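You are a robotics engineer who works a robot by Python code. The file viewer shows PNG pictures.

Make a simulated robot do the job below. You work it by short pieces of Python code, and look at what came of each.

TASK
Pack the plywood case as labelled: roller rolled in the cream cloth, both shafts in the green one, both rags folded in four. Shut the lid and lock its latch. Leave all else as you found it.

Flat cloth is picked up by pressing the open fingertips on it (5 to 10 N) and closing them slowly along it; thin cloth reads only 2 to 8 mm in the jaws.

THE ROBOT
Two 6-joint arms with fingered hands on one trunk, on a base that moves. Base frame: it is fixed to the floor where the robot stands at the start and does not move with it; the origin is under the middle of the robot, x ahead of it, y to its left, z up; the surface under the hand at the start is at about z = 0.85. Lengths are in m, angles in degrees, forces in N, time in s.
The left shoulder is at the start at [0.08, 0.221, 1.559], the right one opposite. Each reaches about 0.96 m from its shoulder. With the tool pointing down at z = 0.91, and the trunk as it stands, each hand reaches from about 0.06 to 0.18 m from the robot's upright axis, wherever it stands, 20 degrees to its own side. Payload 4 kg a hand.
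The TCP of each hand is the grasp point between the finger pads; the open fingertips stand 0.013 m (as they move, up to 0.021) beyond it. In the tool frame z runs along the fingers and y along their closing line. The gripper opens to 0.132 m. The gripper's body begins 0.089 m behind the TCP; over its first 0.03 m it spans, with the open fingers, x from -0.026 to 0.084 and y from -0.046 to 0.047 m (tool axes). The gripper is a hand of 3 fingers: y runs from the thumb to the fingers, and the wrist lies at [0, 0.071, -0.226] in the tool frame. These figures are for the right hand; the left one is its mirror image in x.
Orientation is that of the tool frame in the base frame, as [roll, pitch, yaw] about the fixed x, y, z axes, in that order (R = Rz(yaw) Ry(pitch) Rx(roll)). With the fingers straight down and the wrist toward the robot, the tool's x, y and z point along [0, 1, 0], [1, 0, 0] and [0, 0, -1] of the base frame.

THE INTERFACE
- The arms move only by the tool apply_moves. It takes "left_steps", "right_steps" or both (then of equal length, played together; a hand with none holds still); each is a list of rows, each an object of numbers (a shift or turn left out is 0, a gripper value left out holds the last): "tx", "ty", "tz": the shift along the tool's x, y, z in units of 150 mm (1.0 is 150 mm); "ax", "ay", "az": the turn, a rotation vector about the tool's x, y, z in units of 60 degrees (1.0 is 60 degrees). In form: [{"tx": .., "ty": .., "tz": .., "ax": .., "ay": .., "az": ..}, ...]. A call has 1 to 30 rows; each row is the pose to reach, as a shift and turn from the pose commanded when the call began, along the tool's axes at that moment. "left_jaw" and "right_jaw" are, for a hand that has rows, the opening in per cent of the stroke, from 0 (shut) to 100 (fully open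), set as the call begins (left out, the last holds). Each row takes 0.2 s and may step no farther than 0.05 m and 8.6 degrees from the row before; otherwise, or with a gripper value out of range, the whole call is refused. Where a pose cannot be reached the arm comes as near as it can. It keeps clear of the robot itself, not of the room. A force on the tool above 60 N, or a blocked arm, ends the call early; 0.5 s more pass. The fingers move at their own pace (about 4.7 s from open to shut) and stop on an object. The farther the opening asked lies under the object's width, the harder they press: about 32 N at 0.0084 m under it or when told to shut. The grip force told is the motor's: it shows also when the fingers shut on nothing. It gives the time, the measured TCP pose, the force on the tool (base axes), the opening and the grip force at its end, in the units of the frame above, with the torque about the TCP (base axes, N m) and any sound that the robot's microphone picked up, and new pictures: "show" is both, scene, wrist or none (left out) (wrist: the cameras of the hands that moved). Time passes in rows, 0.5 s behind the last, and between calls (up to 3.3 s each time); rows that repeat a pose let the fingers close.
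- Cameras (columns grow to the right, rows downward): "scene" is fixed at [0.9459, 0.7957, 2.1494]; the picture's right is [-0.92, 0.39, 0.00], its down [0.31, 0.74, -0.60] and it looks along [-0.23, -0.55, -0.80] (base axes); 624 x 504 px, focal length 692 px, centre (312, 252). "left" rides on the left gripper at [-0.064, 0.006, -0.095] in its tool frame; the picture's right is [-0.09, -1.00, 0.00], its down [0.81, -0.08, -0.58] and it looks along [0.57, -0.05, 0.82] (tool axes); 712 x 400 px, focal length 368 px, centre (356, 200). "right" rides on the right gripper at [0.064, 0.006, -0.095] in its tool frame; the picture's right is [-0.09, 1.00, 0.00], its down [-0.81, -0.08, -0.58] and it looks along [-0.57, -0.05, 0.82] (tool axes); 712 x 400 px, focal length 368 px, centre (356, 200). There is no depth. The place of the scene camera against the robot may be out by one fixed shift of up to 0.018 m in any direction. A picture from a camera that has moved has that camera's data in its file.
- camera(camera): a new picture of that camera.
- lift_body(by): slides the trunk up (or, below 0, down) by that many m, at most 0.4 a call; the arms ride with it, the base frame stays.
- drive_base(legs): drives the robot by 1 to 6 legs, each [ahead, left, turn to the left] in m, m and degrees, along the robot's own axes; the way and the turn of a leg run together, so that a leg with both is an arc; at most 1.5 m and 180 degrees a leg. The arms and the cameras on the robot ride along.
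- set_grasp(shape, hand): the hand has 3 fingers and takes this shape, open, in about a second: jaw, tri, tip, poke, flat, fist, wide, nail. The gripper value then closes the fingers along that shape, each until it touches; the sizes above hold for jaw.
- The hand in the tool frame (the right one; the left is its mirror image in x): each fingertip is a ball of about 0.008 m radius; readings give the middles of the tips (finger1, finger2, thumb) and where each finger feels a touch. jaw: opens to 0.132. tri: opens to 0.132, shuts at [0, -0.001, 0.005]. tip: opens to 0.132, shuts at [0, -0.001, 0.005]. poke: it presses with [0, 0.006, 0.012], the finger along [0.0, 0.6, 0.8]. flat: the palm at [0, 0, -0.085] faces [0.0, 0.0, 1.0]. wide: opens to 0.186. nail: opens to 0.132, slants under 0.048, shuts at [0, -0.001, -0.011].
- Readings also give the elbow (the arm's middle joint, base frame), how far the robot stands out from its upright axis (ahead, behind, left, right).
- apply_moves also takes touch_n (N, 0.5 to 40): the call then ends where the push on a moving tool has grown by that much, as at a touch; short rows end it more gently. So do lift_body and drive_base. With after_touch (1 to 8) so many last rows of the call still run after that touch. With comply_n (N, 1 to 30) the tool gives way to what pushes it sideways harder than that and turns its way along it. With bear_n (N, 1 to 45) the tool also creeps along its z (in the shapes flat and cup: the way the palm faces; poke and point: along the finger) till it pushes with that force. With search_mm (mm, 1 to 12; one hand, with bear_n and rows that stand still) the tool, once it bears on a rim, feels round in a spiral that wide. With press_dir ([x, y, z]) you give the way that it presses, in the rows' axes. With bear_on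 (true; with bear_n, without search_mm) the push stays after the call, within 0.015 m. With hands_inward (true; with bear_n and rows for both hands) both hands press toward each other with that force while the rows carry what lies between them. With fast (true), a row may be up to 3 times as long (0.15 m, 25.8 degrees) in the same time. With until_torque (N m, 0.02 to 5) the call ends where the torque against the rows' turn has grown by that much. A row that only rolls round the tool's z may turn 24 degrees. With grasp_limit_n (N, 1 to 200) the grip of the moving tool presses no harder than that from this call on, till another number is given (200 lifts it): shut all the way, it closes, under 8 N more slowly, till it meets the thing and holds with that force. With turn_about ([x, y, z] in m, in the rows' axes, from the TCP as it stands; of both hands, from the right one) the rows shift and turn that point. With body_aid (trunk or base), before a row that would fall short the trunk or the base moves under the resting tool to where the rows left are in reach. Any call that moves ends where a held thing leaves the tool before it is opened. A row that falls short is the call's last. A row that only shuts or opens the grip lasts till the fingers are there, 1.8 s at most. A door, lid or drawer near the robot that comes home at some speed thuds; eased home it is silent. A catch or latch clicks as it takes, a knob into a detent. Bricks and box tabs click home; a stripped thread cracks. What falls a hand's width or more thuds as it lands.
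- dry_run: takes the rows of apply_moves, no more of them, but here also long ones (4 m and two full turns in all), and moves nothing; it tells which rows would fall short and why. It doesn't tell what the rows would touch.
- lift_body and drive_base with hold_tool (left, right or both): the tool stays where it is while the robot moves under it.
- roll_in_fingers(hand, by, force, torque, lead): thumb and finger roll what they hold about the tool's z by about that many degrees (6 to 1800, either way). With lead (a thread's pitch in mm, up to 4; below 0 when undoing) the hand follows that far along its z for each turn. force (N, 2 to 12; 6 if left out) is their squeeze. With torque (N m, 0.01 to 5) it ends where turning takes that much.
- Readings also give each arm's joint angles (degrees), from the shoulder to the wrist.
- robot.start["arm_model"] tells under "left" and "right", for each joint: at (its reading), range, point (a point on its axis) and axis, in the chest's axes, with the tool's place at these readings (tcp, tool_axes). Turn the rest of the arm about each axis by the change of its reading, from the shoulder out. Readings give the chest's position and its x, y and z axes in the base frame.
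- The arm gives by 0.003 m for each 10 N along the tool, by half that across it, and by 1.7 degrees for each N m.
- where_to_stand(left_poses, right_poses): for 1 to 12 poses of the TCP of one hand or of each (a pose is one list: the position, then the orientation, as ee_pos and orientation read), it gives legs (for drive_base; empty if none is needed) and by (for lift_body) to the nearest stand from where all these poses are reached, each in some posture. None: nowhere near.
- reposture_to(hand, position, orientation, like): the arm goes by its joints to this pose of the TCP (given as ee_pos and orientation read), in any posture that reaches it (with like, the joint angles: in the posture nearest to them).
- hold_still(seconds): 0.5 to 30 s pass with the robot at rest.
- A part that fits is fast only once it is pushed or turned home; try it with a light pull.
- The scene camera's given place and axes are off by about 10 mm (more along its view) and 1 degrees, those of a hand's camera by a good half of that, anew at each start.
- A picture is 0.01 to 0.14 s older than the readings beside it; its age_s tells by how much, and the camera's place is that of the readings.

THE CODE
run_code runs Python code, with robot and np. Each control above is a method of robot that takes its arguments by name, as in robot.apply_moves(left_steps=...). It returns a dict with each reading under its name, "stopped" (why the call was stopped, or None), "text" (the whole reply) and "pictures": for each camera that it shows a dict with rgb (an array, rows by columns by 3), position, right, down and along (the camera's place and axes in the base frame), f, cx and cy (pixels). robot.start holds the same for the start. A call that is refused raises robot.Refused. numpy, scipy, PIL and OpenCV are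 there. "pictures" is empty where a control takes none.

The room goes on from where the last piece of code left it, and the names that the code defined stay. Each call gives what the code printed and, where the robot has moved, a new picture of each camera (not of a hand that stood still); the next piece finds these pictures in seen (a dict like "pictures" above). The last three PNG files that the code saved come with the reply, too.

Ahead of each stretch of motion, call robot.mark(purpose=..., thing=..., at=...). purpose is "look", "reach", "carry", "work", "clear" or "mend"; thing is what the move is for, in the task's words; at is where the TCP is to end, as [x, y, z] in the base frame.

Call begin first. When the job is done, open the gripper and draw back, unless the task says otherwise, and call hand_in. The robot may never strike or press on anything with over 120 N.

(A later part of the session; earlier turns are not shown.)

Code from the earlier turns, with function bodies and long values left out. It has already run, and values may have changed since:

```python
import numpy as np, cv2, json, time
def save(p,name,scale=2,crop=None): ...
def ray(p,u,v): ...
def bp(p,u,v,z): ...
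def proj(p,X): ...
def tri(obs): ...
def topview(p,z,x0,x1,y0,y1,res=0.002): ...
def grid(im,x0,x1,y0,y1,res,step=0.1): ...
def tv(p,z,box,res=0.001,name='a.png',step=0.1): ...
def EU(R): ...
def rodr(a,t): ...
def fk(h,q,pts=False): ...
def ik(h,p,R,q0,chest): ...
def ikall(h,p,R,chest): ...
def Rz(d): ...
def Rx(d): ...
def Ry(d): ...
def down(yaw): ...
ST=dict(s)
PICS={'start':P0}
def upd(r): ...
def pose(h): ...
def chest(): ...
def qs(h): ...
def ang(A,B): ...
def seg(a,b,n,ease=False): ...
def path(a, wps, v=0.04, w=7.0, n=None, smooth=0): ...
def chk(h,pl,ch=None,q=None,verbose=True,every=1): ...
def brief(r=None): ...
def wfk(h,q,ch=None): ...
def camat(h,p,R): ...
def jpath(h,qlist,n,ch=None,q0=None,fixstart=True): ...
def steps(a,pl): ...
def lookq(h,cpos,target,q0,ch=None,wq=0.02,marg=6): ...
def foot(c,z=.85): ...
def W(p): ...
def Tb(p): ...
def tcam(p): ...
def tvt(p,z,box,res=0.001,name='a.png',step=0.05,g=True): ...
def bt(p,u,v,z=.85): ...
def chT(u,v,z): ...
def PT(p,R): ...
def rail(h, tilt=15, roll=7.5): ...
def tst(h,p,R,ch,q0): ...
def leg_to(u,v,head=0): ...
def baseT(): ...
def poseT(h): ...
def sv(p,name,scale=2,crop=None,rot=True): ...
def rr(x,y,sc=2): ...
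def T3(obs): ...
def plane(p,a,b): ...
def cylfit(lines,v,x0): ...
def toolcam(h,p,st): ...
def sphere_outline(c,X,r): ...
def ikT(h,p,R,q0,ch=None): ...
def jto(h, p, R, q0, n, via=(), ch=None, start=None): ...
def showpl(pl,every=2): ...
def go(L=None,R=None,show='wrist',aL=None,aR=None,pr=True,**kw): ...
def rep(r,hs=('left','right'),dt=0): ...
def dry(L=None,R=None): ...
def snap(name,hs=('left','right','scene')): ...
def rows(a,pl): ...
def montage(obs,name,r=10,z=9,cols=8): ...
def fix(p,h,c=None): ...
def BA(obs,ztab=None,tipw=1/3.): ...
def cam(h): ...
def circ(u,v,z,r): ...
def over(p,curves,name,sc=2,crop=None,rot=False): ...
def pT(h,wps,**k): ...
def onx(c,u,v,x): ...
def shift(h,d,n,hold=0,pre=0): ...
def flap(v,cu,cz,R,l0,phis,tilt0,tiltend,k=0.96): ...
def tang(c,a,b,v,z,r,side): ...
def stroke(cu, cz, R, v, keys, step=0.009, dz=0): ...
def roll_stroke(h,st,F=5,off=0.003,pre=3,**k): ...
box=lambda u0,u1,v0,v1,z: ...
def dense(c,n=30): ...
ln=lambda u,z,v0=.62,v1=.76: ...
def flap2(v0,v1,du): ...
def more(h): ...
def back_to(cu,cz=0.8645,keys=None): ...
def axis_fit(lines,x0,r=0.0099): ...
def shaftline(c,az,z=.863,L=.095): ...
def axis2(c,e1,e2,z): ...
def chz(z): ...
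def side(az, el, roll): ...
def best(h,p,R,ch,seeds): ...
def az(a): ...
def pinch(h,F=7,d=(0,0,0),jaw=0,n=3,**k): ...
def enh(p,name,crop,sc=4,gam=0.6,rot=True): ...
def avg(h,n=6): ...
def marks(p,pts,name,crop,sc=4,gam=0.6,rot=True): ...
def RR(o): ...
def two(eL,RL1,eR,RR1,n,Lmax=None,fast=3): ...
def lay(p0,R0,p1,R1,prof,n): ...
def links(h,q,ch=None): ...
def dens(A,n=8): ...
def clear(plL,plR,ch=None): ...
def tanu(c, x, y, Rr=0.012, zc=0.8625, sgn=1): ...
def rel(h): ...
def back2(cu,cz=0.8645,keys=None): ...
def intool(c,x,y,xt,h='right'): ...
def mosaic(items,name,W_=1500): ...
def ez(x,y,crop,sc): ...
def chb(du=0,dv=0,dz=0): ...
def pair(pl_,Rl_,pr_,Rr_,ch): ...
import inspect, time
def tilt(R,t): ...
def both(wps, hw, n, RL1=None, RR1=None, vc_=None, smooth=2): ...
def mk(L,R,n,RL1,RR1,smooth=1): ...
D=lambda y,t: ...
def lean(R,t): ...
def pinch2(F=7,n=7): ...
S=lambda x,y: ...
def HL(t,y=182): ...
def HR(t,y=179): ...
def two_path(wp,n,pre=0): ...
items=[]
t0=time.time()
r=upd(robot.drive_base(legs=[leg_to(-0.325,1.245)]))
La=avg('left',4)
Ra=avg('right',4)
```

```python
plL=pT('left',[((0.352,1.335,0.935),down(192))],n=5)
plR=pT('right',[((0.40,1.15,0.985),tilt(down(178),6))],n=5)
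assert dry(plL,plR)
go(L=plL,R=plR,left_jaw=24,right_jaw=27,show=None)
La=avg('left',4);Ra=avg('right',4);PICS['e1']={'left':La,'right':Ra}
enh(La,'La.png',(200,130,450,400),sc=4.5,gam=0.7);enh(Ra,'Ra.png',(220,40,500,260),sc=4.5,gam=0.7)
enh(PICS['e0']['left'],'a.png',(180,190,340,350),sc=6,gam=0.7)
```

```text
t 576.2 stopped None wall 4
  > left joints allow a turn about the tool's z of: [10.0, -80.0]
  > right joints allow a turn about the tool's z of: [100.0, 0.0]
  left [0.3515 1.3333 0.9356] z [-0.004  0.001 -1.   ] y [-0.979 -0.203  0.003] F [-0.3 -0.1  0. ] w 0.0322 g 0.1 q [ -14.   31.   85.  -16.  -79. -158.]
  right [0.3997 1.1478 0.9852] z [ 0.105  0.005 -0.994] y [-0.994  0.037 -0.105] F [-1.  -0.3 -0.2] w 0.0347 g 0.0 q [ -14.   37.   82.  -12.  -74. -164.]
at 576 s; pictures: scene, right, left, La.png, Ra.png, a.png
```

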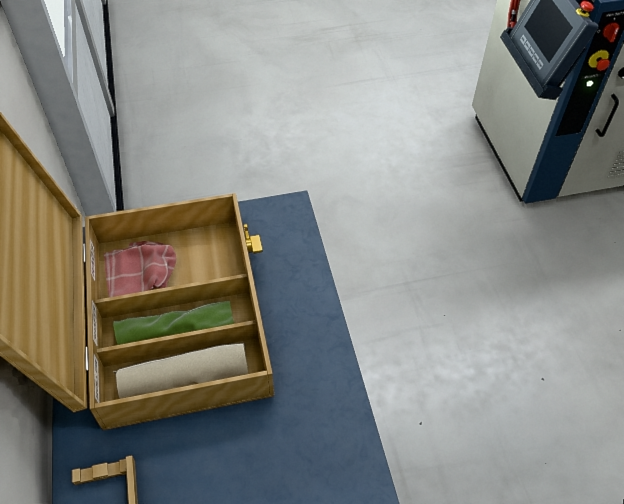

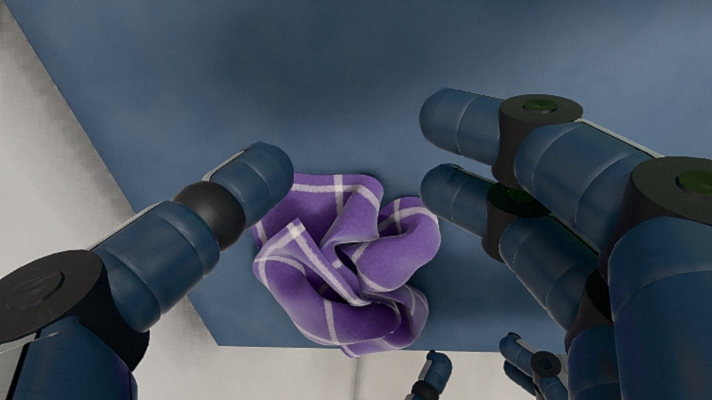

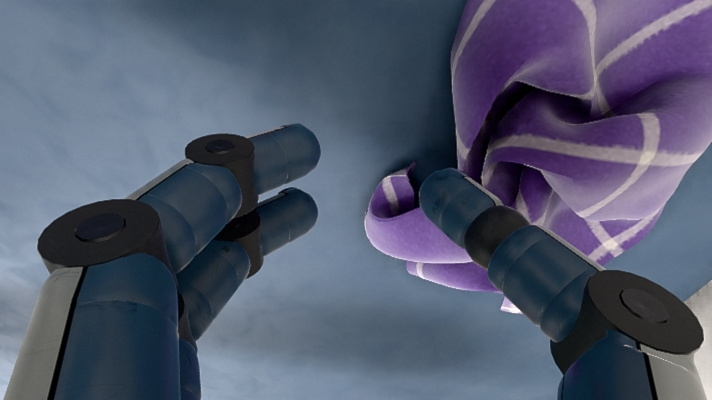

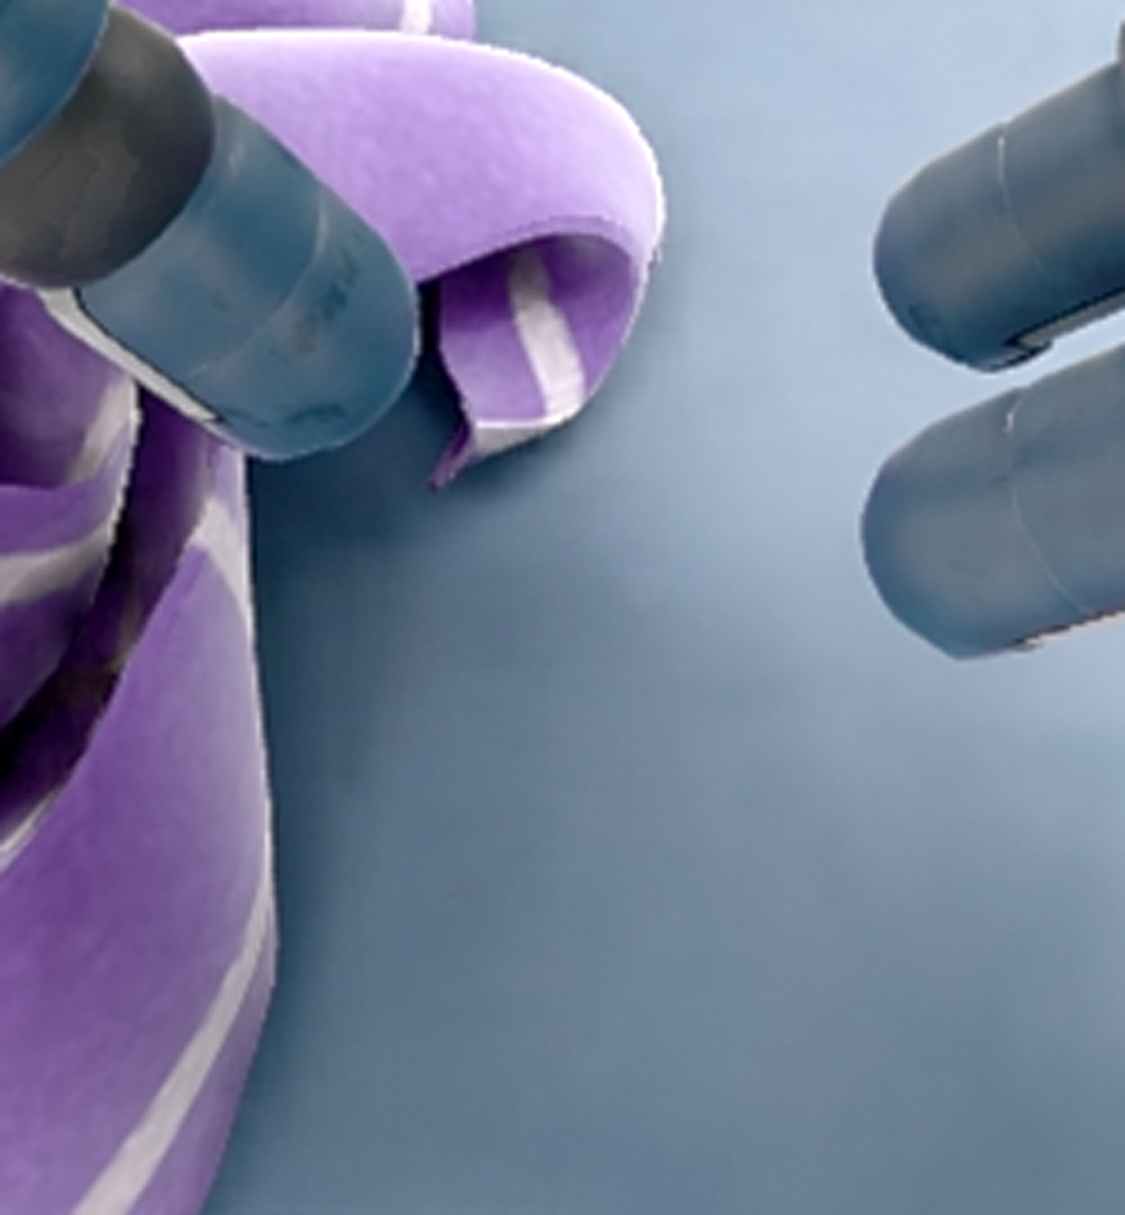

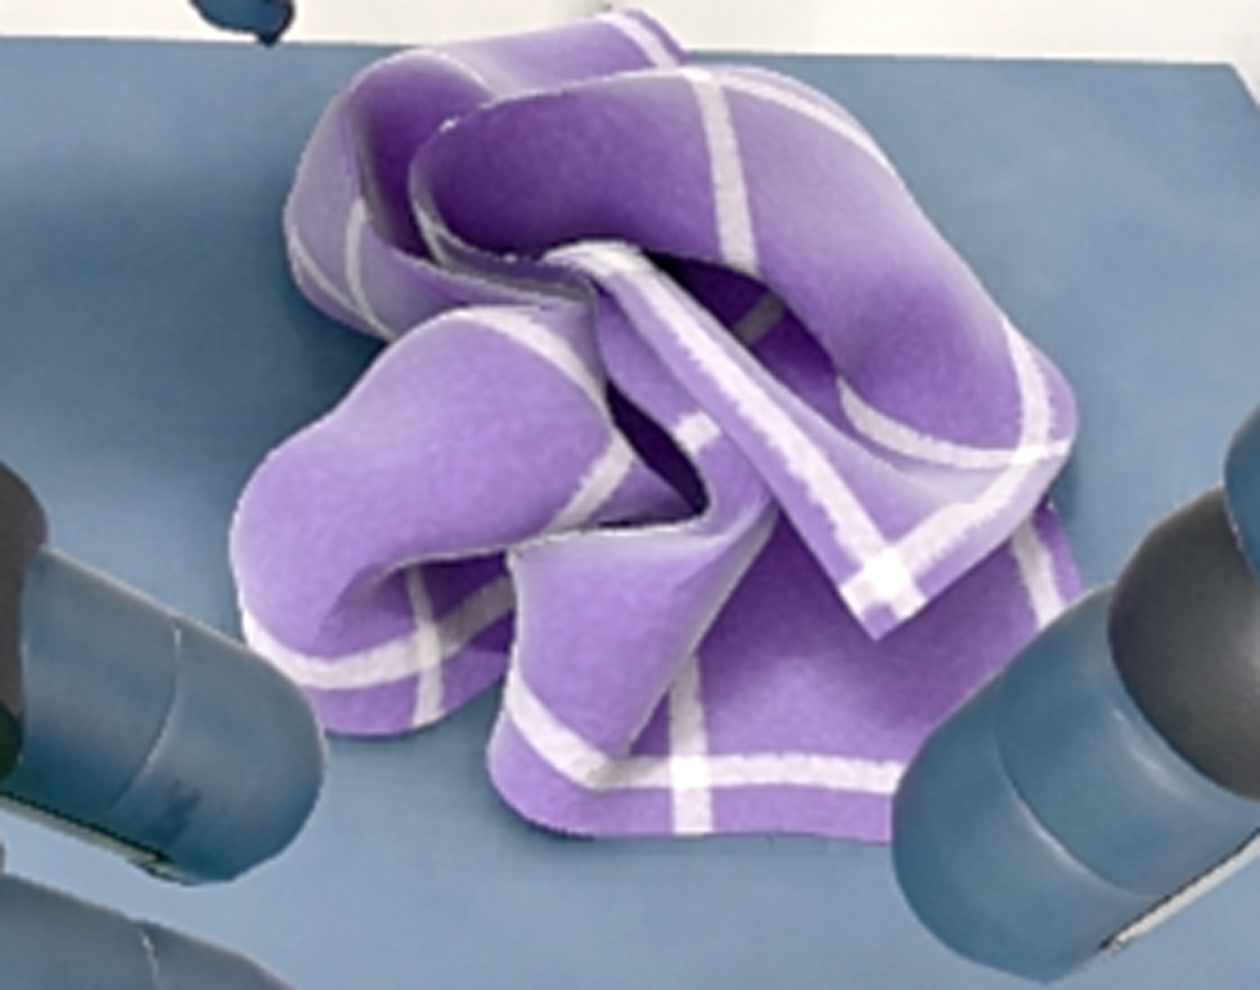

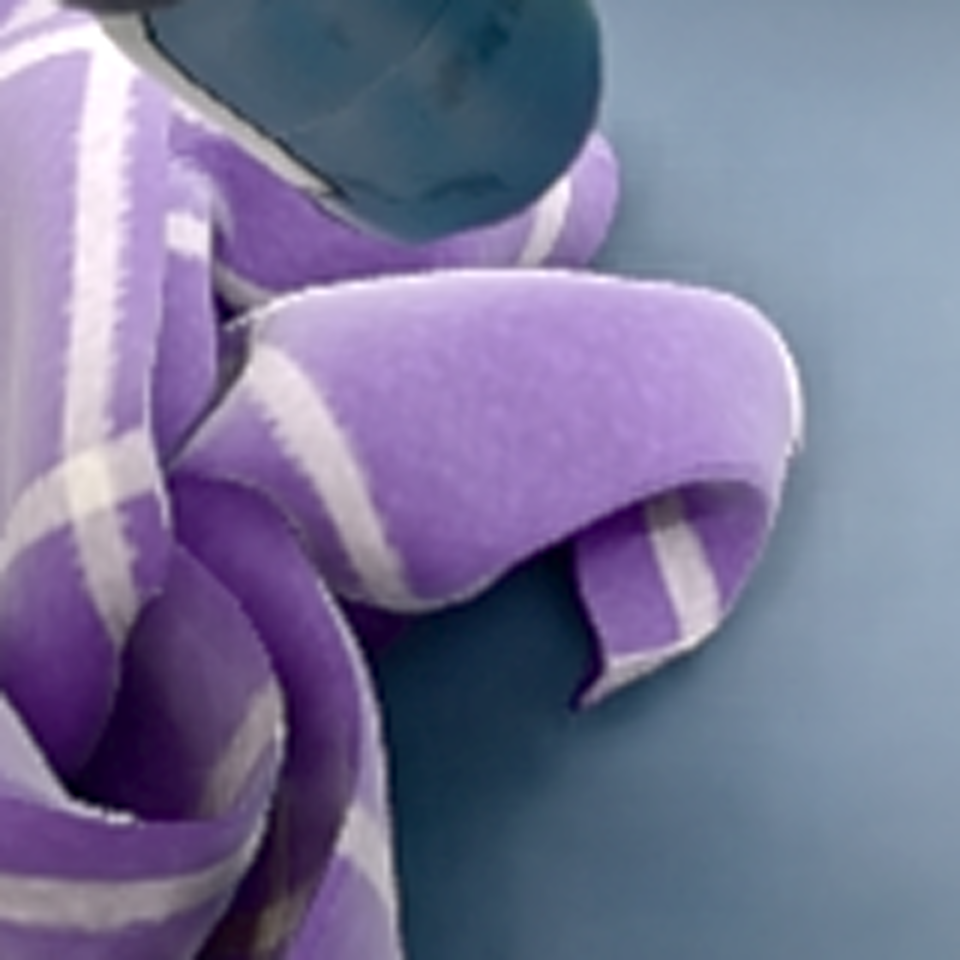

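```python
A=PICS['e0']['left'];B=La
cA,cB=(180,190,340,350),(200,130,450,400)
for nm,a,b in [('tip',(576,712),(433,490)),('crest in',(604,660),(470,425)),('crest x',(700,638),(567,412)),('rim top',(700,478),(560,232)),('nose',(775,510),(648,270)),('edge',(572,545),(440,340))]:
    print(nm,T3([(A,*ez(*a,cA,6)),(B,*ez(*b,cB,4.5))]))
cR=(220,40,500,260)
print('B tip',T3([(PICS['d12']['right'],*rr(757,207)),(Ra,*ez(878,638,cR,4.5))]))
print('A tip',bt(PICS['e0']['right'],*rr(1110,463),0.852))
print('lobe edge',bt(B,*ez(250,450,cB,4.5),0.86),bt(B,*ez(275,950,cB,4.5),0.86))
```

```text
tip (array([0.3872, 1.3124, 0.8576]), [array([-0.1,  0. ]), array([0.1, 0. ])])
crest in (array([0.3828, 1.3088, 0.8687]), [array([-0.4, -0.1]), array([0.5, 0.1])])
crest x (array([0.3736, 1.3024, 0.8659]), [array([-0.3, -0.1]), array([0.4, 0.1])])
rim top (array([0.3772, 1.2892, 0.8818]), [array([0.8, 0.2]), array([-1.1, -0.3])])
nose (array([0.3673, 1.2898, 0.8795]), [array([-0.1,  0. ]), array([0.1, 0. ])])
edge (array([0.3949, 1.2928, 0.8584]), [array([-1.1, -0.2]), array([1.4, 0.3])])
B tip (array([0.4649, 1.2437, 0.8823]), [array([-0.5, -0.2]), array([0.8, 0.4])])
A tip [0.5116 1.2226 0.852 ]
lobe edge [0.409  1.3148 0.86  ] [0.3817 1.3658 0.86  ]
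at 576 s; pictures: none, as the robot has not moved
```

```python
robot.mark(purpose='reach',thing='purple rag, near corner',at=W([0.377,1.302,0.866]).tolist())
plL=pT('left',[((0.372,1.316,0.90),down(184)),((0.376,1.312,0.8675),down(183))],n=7,smooth=1)
chk('left',plL);assert dry(plL,None)
go(L=plL,left_jaw=17,show=None)
Lb=avg('left',3)
enh(Lb,'l.png',(220,90,520,330),sc=4.5,gam=0.7)
```

```text
left n 7 bad [] qend [ -14.   33.   70.  -12.  -64. -162.] min [ -14.   32.   70.  -15.  -76. -163.] max [ -14.   33.   82.  -12.  -64. -159.]
t 578.5 stopped None wall 9
  > left joints allow a turn about the tool's z of: [0.0, -90.0]
  left [0.3764 1.3118 0.8673] z [ 0.002  0.    -1.   ] y [-0.998 -0.056 -0.002] F [-0.3 -0.2  0.7] w 0.0226 g 0.1 q [ -14.   32.   71.  -12.  -65. -162.]
at 579 s; pictures: scene, left, l.png
```

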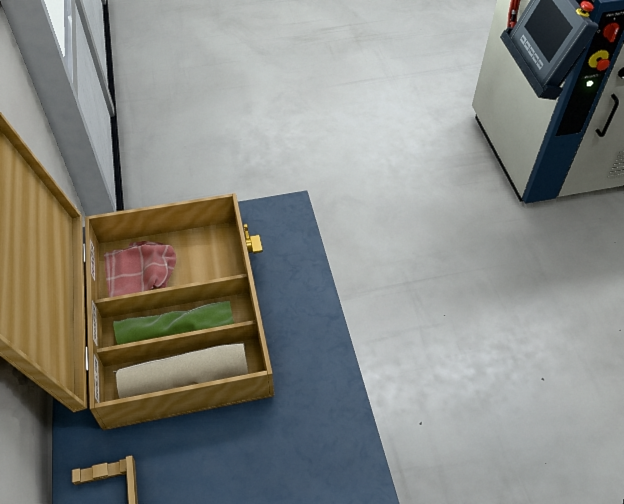

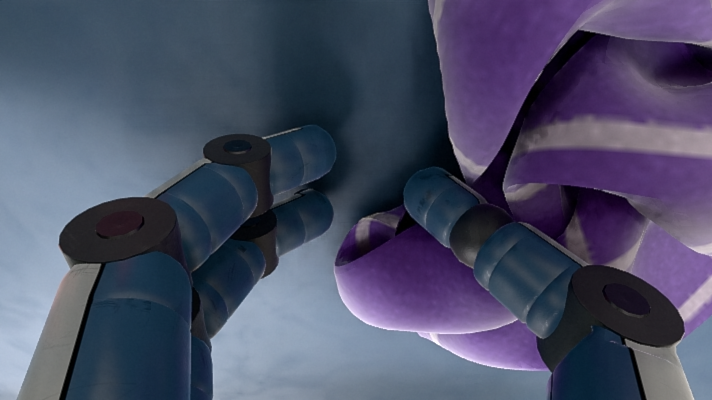

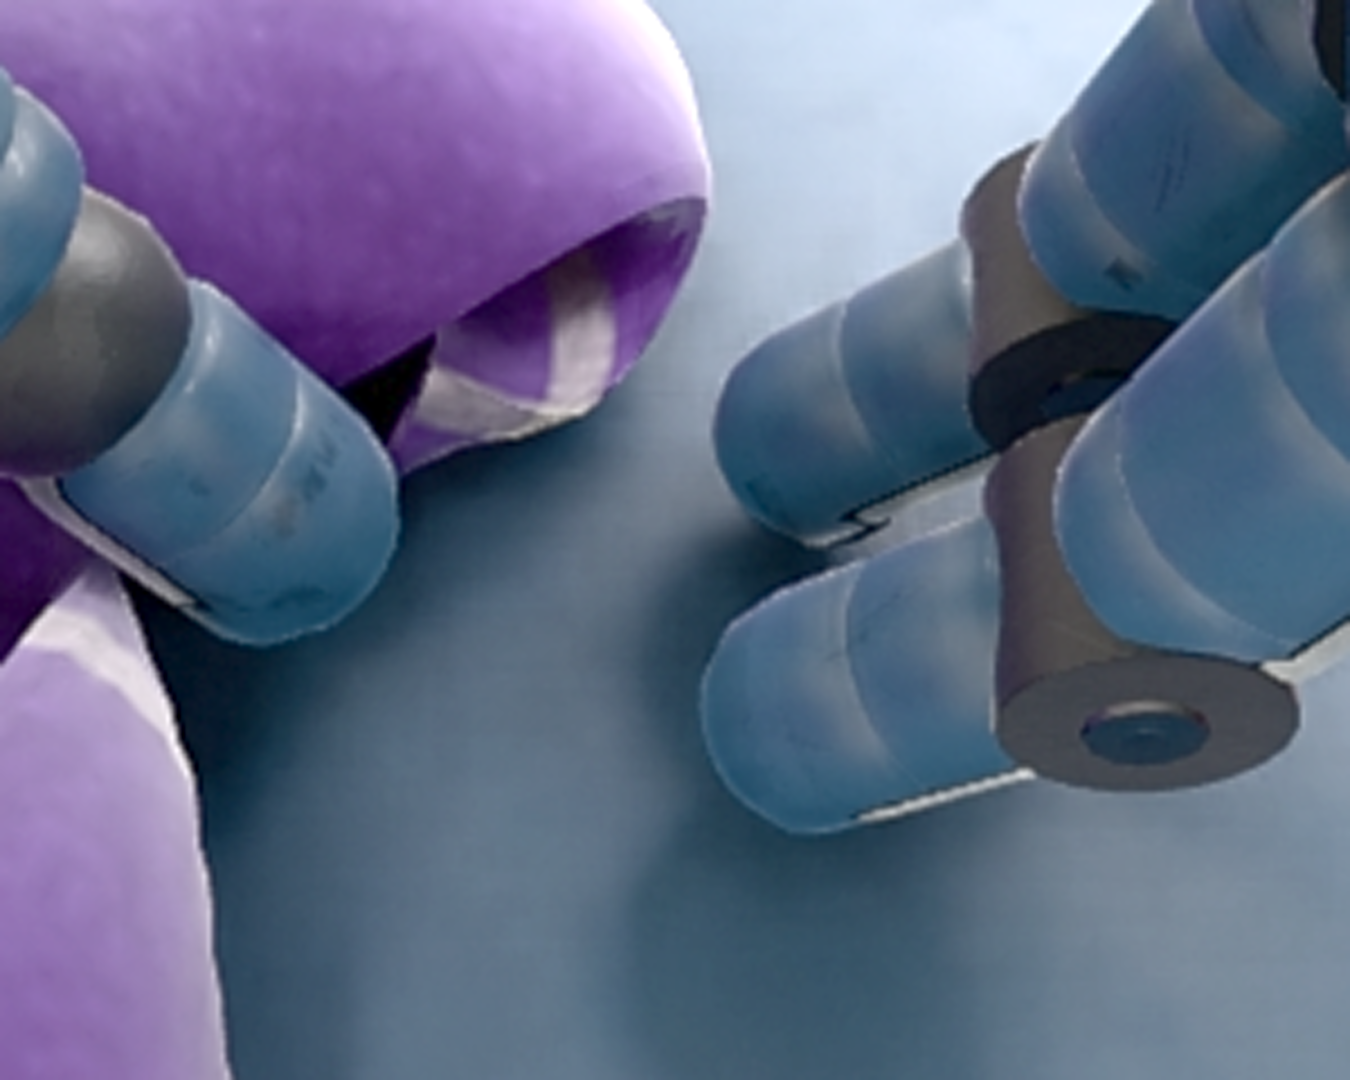

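```python
cB=(220,90,520,330)
for nm,px,z in [('tip',(392,470),0.858),('crest in',(432,365),0.868),('crest x',(575,412),0.866),('rim',(560,262),0.882),('nose',(706,200),0.88)]:
    print(nm,bt(Lb,*ez(*px,cB,4.5),z))
p,R=poseT('left');print([p+R@np.array(f) for f in ST['left_fingertips']])
```

```text
tip [0.3906 1.3045 0.858 ]
crest in [0.387  1.3019 0.868 ]
crest x [0.3764 1.3032 0.866 ]
rim [0.3769 1.3036 0.882 ]
nose [0.3684 1.2948 0.88  ]
[array([0.3569, 1.3225, 0.8625]), array([0.3587, 1.2991, 0.8624]), array([0.3966, 1.3136, 0.8634])]
at 579 s; pictures: none, as the robot has not moved
```

```python
R_=poseT('left')[1]
go(L=pT('left',[((0.380,1.308,0.8665),R_),((0.380,1.2985,0.8662),R_)],n=3),show=None,pr=False)
go(L=shift('left',(-0.002,-0.002,0),3,hold=3),left_jaw=0,show=None)
print(ST['left_fingertips'])
Lb=avg('left',3)
enh(Lb,'l.png',(220,90,520,330),sc=4.5,gam=0.7)
```

```text
t 582.5 stopped None wall 14
  > left_mean force: [-0.26, 0.05, 0.24]
  > right_mean force: [-0.3, -0.29, -0.26]
  > left joints allow a turn about the tool's z of: [10.0, -90.0]
  left [0.3773 1.2968 0.8661] z [ 0.003  0.    -1.   ] y [-0.998 -0.056 -0.003] F [0.  0.  0.3] w 0.0 g 32.0 q [ -16.   33.   70.  -13.  -64. -160.]
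[[-0.0123, -0.0101, -0.0004], [0.0119, -0.0095, -0.0003], [0.0003, 0.0067, -0.0034]]
at 583 s; pictures: scene, left, l.png
```

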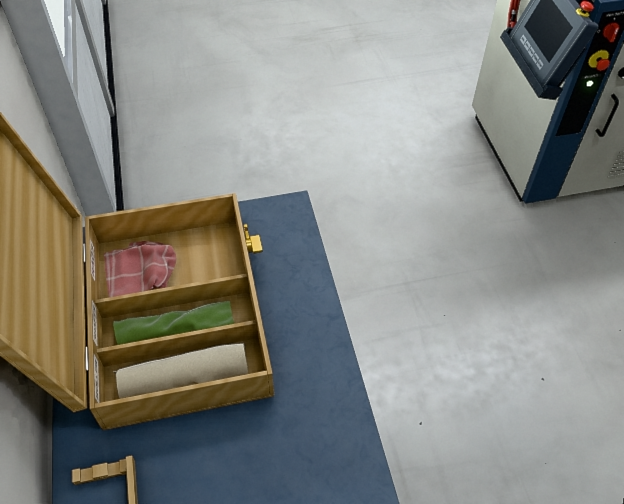

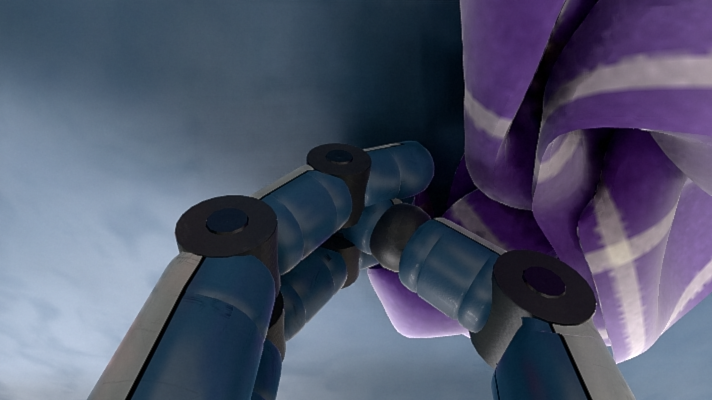

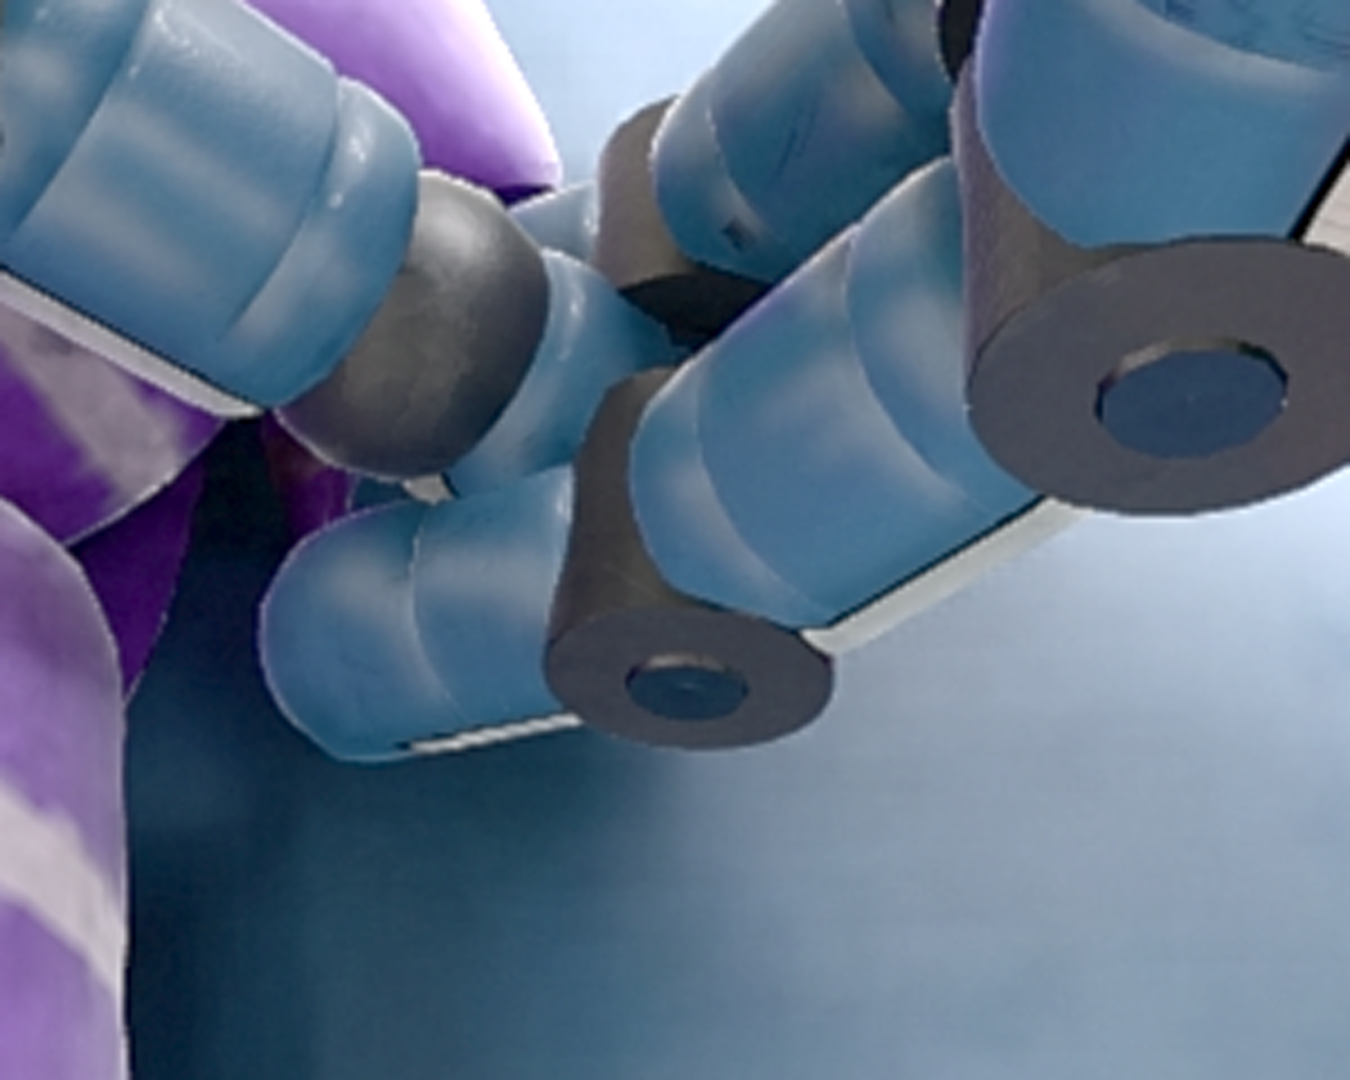

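```python
robot.mark(purpose='mend',thing='purple rag, near corner',at=W([0.365,1.315,0.905]).tolist())
R_=poseT('left')[1]
go(L=pT('left',[((0.368,1.305,0.88),R_),((0.365,1.315,0.905),R_)],n=5,smooth=1),left_jaw=24,show=None)
La=avg('left',4);Ra=avg('right',4);PICS['e2']={'left':La,'right':Ra}
enh(La,'La.png',(200,110,450,360),sc=4.5,gam=0.7);enh(Ra,'Ra.png',(220,40,500,260),sc=4.5,gam=0.7)
```

```text
t 584.3 stopped None wall 6
  > left joints allow a turn about the tool's z of: [0.0, -120.0]
  left [0.3655 1.315  0.9049] z [ 0.002  0.    -1.   ] y [-0.998 -0.056 -0.002] F [-1.  -0.2 -0.2] w 0.0325 g 0.0 q [ -14.   32.   79.  -11.  -72. -164.]
at 584 s; pictures: scene, left, La.png, Ra.png
```

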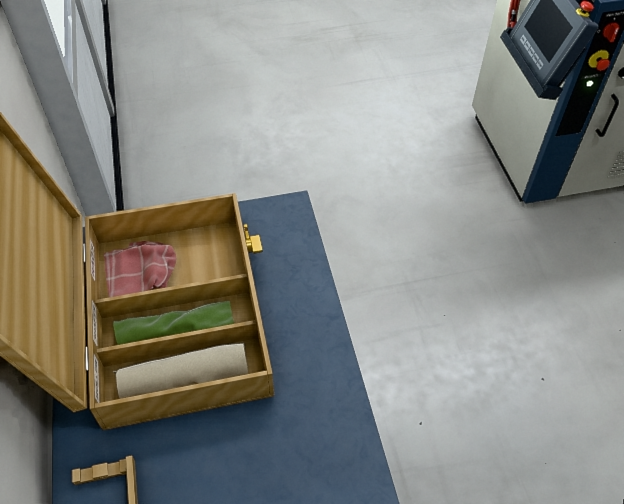

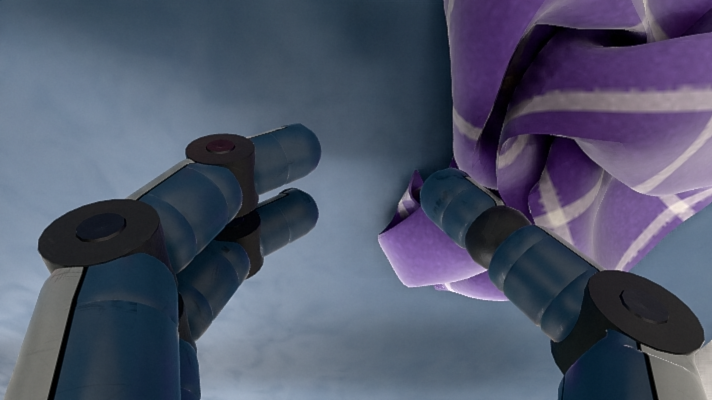

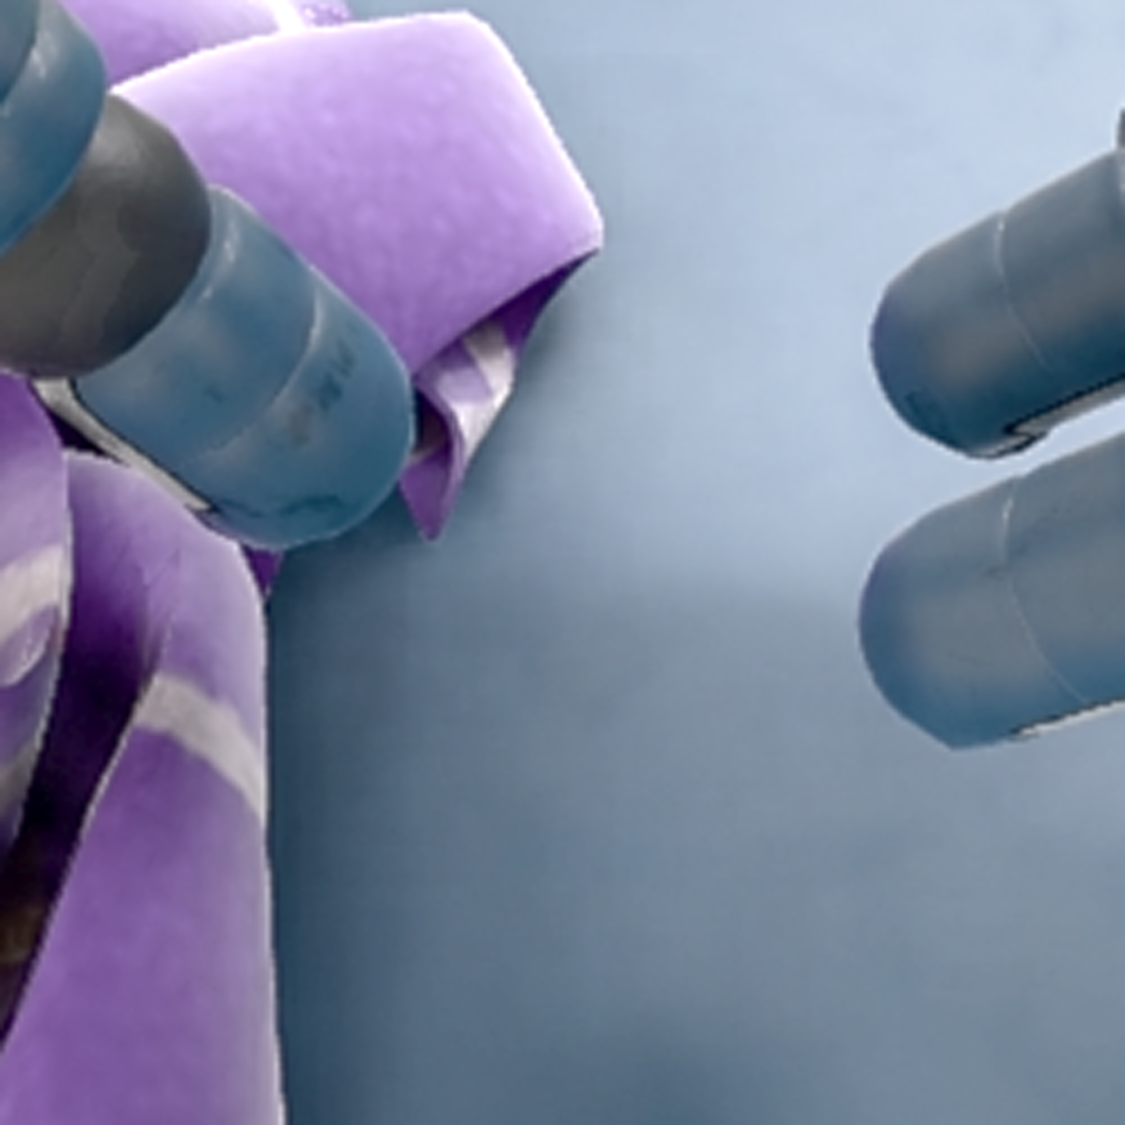

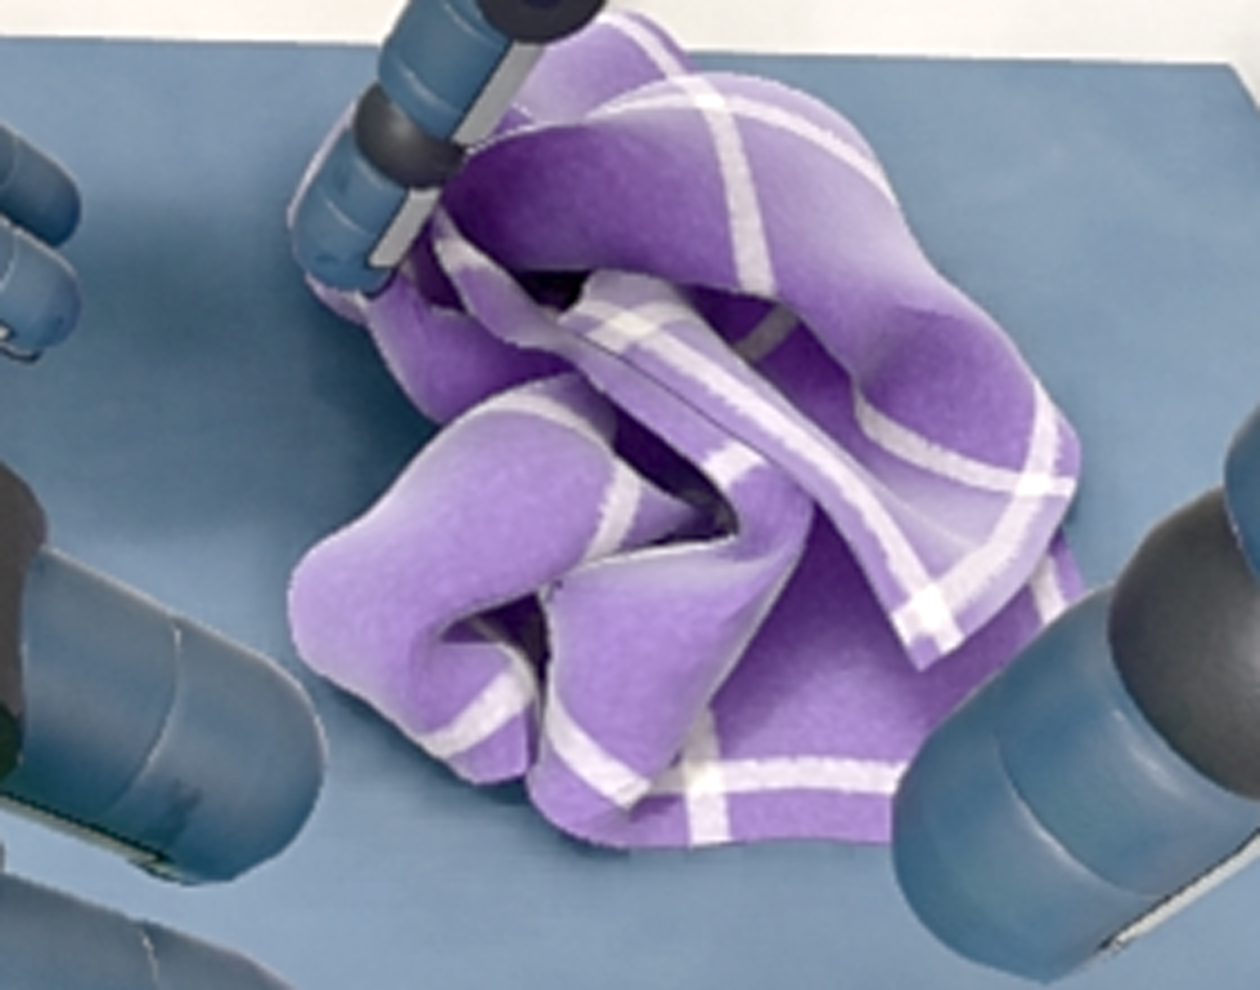

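```python
cB=(200,110,450,360);cR=(220,40,500,260)
for nm,px,z in [('tip',(432,540),0.854),('crest',(455,420),0.864),('x',(505,385),0.86),('rim',(470,330),0.875),('nose',(603,245),0.876),('wall',(268,620),0.865)]:
    print(nm,bt(La,*ez(*px,cB,4.5),z))
for nm,px,z in [('edge1',(705,845),0.852),('edge2',(890,842),0.852),('far',(1082,590),0.852),('far2',(1060,530),0.852),('B',(922,668),0.882)]:
    print(nm,bt(Ra,*ez(*px,cR,4.5),z))
TX=lambda y,t: down(y)@Rx(t)
def tcp_for(ball,R,x,op):   # inner finger's ball centre -> TCP
    return np.array(ball)-R@np.array([x,op*0.00132/2+0.0085,0.005])
RLp,RRp=TX(174,25),TX(188,25)
pLp=tcp_for((0.391,1.294,0.861),RLp,0.012,60);pRp=tcp_for((0.497,1.238,0.861),RRp,-0.012,60)
print(pLp,pRp,pair(pLp,RLp,pRp,RRp,chest()))
print(dry(pT('left',[(pLp,RLp)],n=5),pT('right',[(pRp,RRp)],n=5)))
```

```text
tip [0.3918 1.2991 0.854 ]
crest [0.39  1.291 0.864]
x [0.3871 1.2833 0.86  ]
rim [0.3878 1.288  0.875 ]
nose [0.3771 1.2768 0.876 ]
wall [0.4014 1.3154 0.865 ]
edge1 [0.4408 1.2272 0.852 ]
edge2 [0.4709 1.2256 0.852 ]
far [0.5201 1.2764 0.852 ]
far2 [0.5204 1.2912 0.852 ]
B [0.4711 1.2374 0.882 ]
[0.4335 1.3016 0.8859] [0.5397 1.2319 0.8859] ([-14.0, 27.0, 74.0, -11.0, -37.0, -168.0], np.float64(0.0), [-17.0, 61.0, 12.0, -51.0, -12.0, -125.0], np.float64(5.2), np.float64(0.108))
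right hand would fall short: row 5 (row 5: the arm is stretched; short by 0.005 m and 1.0 degrees; the last pose is in reach with the trunk moved by -0.05 m; with body_aid the robot looks for a place from which the rows are in reach)
left fingertips at the last pose, as now bent (base frame): [[1.131, 0.954, 0.872], [1.124, 0.931, 0.871], [1.169, 0.931, 0.893]]
right fingertips at the last pose, as now bent (base frame): [[1.216, 0.839, 0.87], [1.217, 0.863, 0.869], [1.264, 0.85, 0.894]]
False
at 584 s; pictures: scene
```

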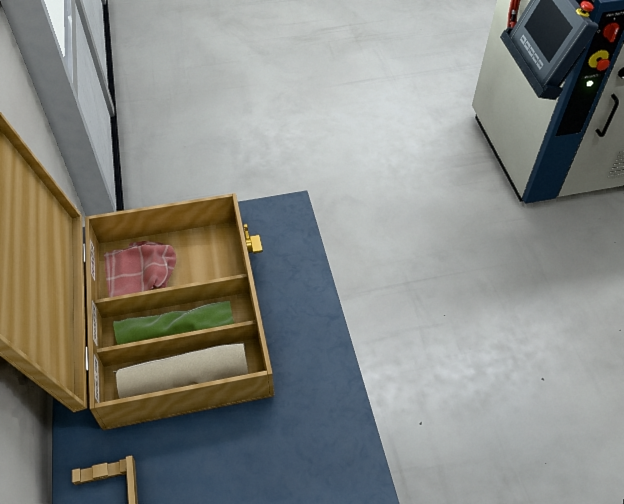

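```python
RLp,RRp=TX(175,24),down(196)
pLp=tcp_for((0.390,1.293,0.861),RLp,0.012,60)
pRp=np.array([0.491,1.234,0.861])-RRp@np.array([0,-(80*0.00066+0.0085),0.004])
print(pLp,pRp,pair(pLp,RLp,pRp,RRp,chest()))
plL=pT('left',[(pLp+[-0.015,0.008,0.05],TX(178,16)),(pLp+[0,0.002,0.024],RLp)],n=10,smooth=1)
plR=pT('right',[(pRp+[0,-0.005,0.055],RRp),(pRp+[0,0,0.035],RRp)],n=10,smooth=1)
chk('left',plL);chk('right',plR);assert dry(plL,plR)
robot.mark(purpose='reach',thing='purple rag, two neighbouring corners',at=W(pRp).tolist())
go(L=plL,R=plR,left_jaw=60,right_jaw=80,show=None)
La=avg('left',4);Ra=avg('right',4);PICS['e3']={'left':La,'right':Ra}
sv(La,'La.png');sv(Ra,'Ra.png')
for h in('left','right'):
    p,R=poseT(h);print(h,[p+R@np.array(f) for f in ST[h+'_fingertips']])
```

```text
[0.4328 1.3013 0.8851] [0.4321 1.2171 0.865 ] ([-14.0, 27.0, 74.0, -12.0, -38.0, -167.0], np.float64(0.0), [-18.0, 48.0, 42.0, -5.0, -50.0, -173.0], np.float64(8.2), np.float64(0.082))
left n 10 bad [] qend [ -14.   28.   77.  -11.  -42. -168.] min [ -14.   28.   77.  -11.  -69. -168.] max [ -14.   32.   79.  -11.  -42. -164.]
right n 10 bad [(6, np.float64(5.2)), (7, np.float64(9.8)), (8, np.float64(10.8)), (9, np.float64(9.6))] qend [ -18.   48.   49.   -5.  -57. -173.] min [ -18.   38.   49.  -11.  -72. -173.] max [ -15.   48.   78.   -5.  -57. -166.]
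right hand would fall short: row 7, 8, 9, 10 (row 7: joint 6 at its end (1 is at the shoulder); short by 0.01 m and 3.0 degrees; no clear posture reaches the last pose from here; it does with the base 0.0 m ahead and 0.1 to the left; it does with the tool turned by [-9.0, -12.0, 0.0] degrees about the base axes; with body_aid the robot looks for a place from which the rows are in reach)
left fingertips at the last pose, as now bent (base frame): [[1.13, 0.956, 0.895], [1.123, 0.933, 0.895], [1.169, 0.933, 0.916]]
right fingertips at the last pose, as now bent (base frame): [[1.105, 0.84, 0.895], [1.102, 0.864, 0.894], [1.156, 0.857, 0.896]]
Traceback (most recent call last):
  File "code229", line 7, in <module>
    chk('left',plL);chk('right',plR);assert dry(plL,plR)
                                            ~~~^^^^^^^^^
AssertionError
at 584 s; pictures: scene
```

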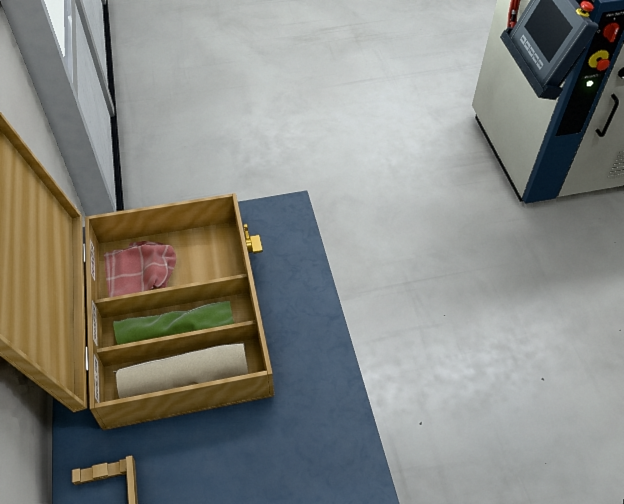

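```python
RRp=down(189)
pRp=np.array([0.491,1.234,0.861])-RRp@np.array([0,-(80*0.00066+0.0085),0.004])
print(pLp,pRp,pair(pLp,RLp,pRp,RRp,chest()))
plR=pT('right',[(pRp+[0,-0.01,0.065],RRp),(pRp+[0,0,0.035],RRp)],n=10,smooth=1)
chk('left',plL);chk('right',plR);assert dry(plL,plR)
robot.mark(purpose='reach',thing='purple rag, two neighbouring corners',at=W(pRp).tolist())
go(L=plL,R=plR,left_jaw=60,right_jaw=80,show=None)
La=avg('left',4);Ra=avg('right',4);PICS['e3']={'left':La,'right':Ra}
sv(La,'La.png');sv(Ra,'Ra.png')
for h in('left','right'):
    p,R=poseT(h);print(h,[p+R@np.array(f) for f in ST[h+'_fingertips']])
```

```text
[0.4328 1.3013 0.8851] [0.4305 1.2244 0.865 ] ([-14.0, 27.0, 74.0, -12.0, -38.0, -167.0], np.float64(0.0), [-18.0, 49.0, 41.0, -8.0, -51.0, -167.0], np.float64(0.0), np.float64(0.077))
left n 10 bad [] qend [ -14.   28.   77.  -11.  -42. -168.] min [ -14.   28.   77.  -11.  -69. -168.] max [ -14.   32.   79.  -11.  -42. -164.]
right n 10 bad [] qend [ -18.   48.   48.   -8.  -57. -168.] min [ -18.   38.   48.  -12.  -72. -169.] max [ -15.   48.   78.   -7.  -57. -165.]
t 587.3 stopped None wall 6
  > left joints allow a turn about the tool's z of: [0.0, -30.0]
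  > right joints allow a turn about the tool's z of: [50.0, 0.0]
  left [0.4325 1.3034 0.9094] z [ 0.407 -0.033 -0.913] y [-0.91   0.077 -0.408] F [-0.3  0.7 -0.4] w 0.0787 g 0.2 q [ -14.   27.   79.  -12.  -42. -168.]
  right [0.4301 1.2249 0.8995] z [-0.001 -0.005 -1.   ] y [-0.988 -0.155  0.002] F [ 0.6 -0.8  0.5] w 0.1063 g 0.1 q [ -19.   47.   50.   -8.  -58. -168.]
left [array([0.3926, 1.3188, 0.8855]), array([0.3907, 1.2949, 0.8855]), array([0.4771, 1.2994, 0.925 ])]
right [array([0.3713, 1.2033, 0.8947]), array([0.3677, 1.228 , 0.8949]), array([0.4903, 1.234 , 0.8948])]
at 587 s; pictures: scene, right, left, La.png, Ra.png
```

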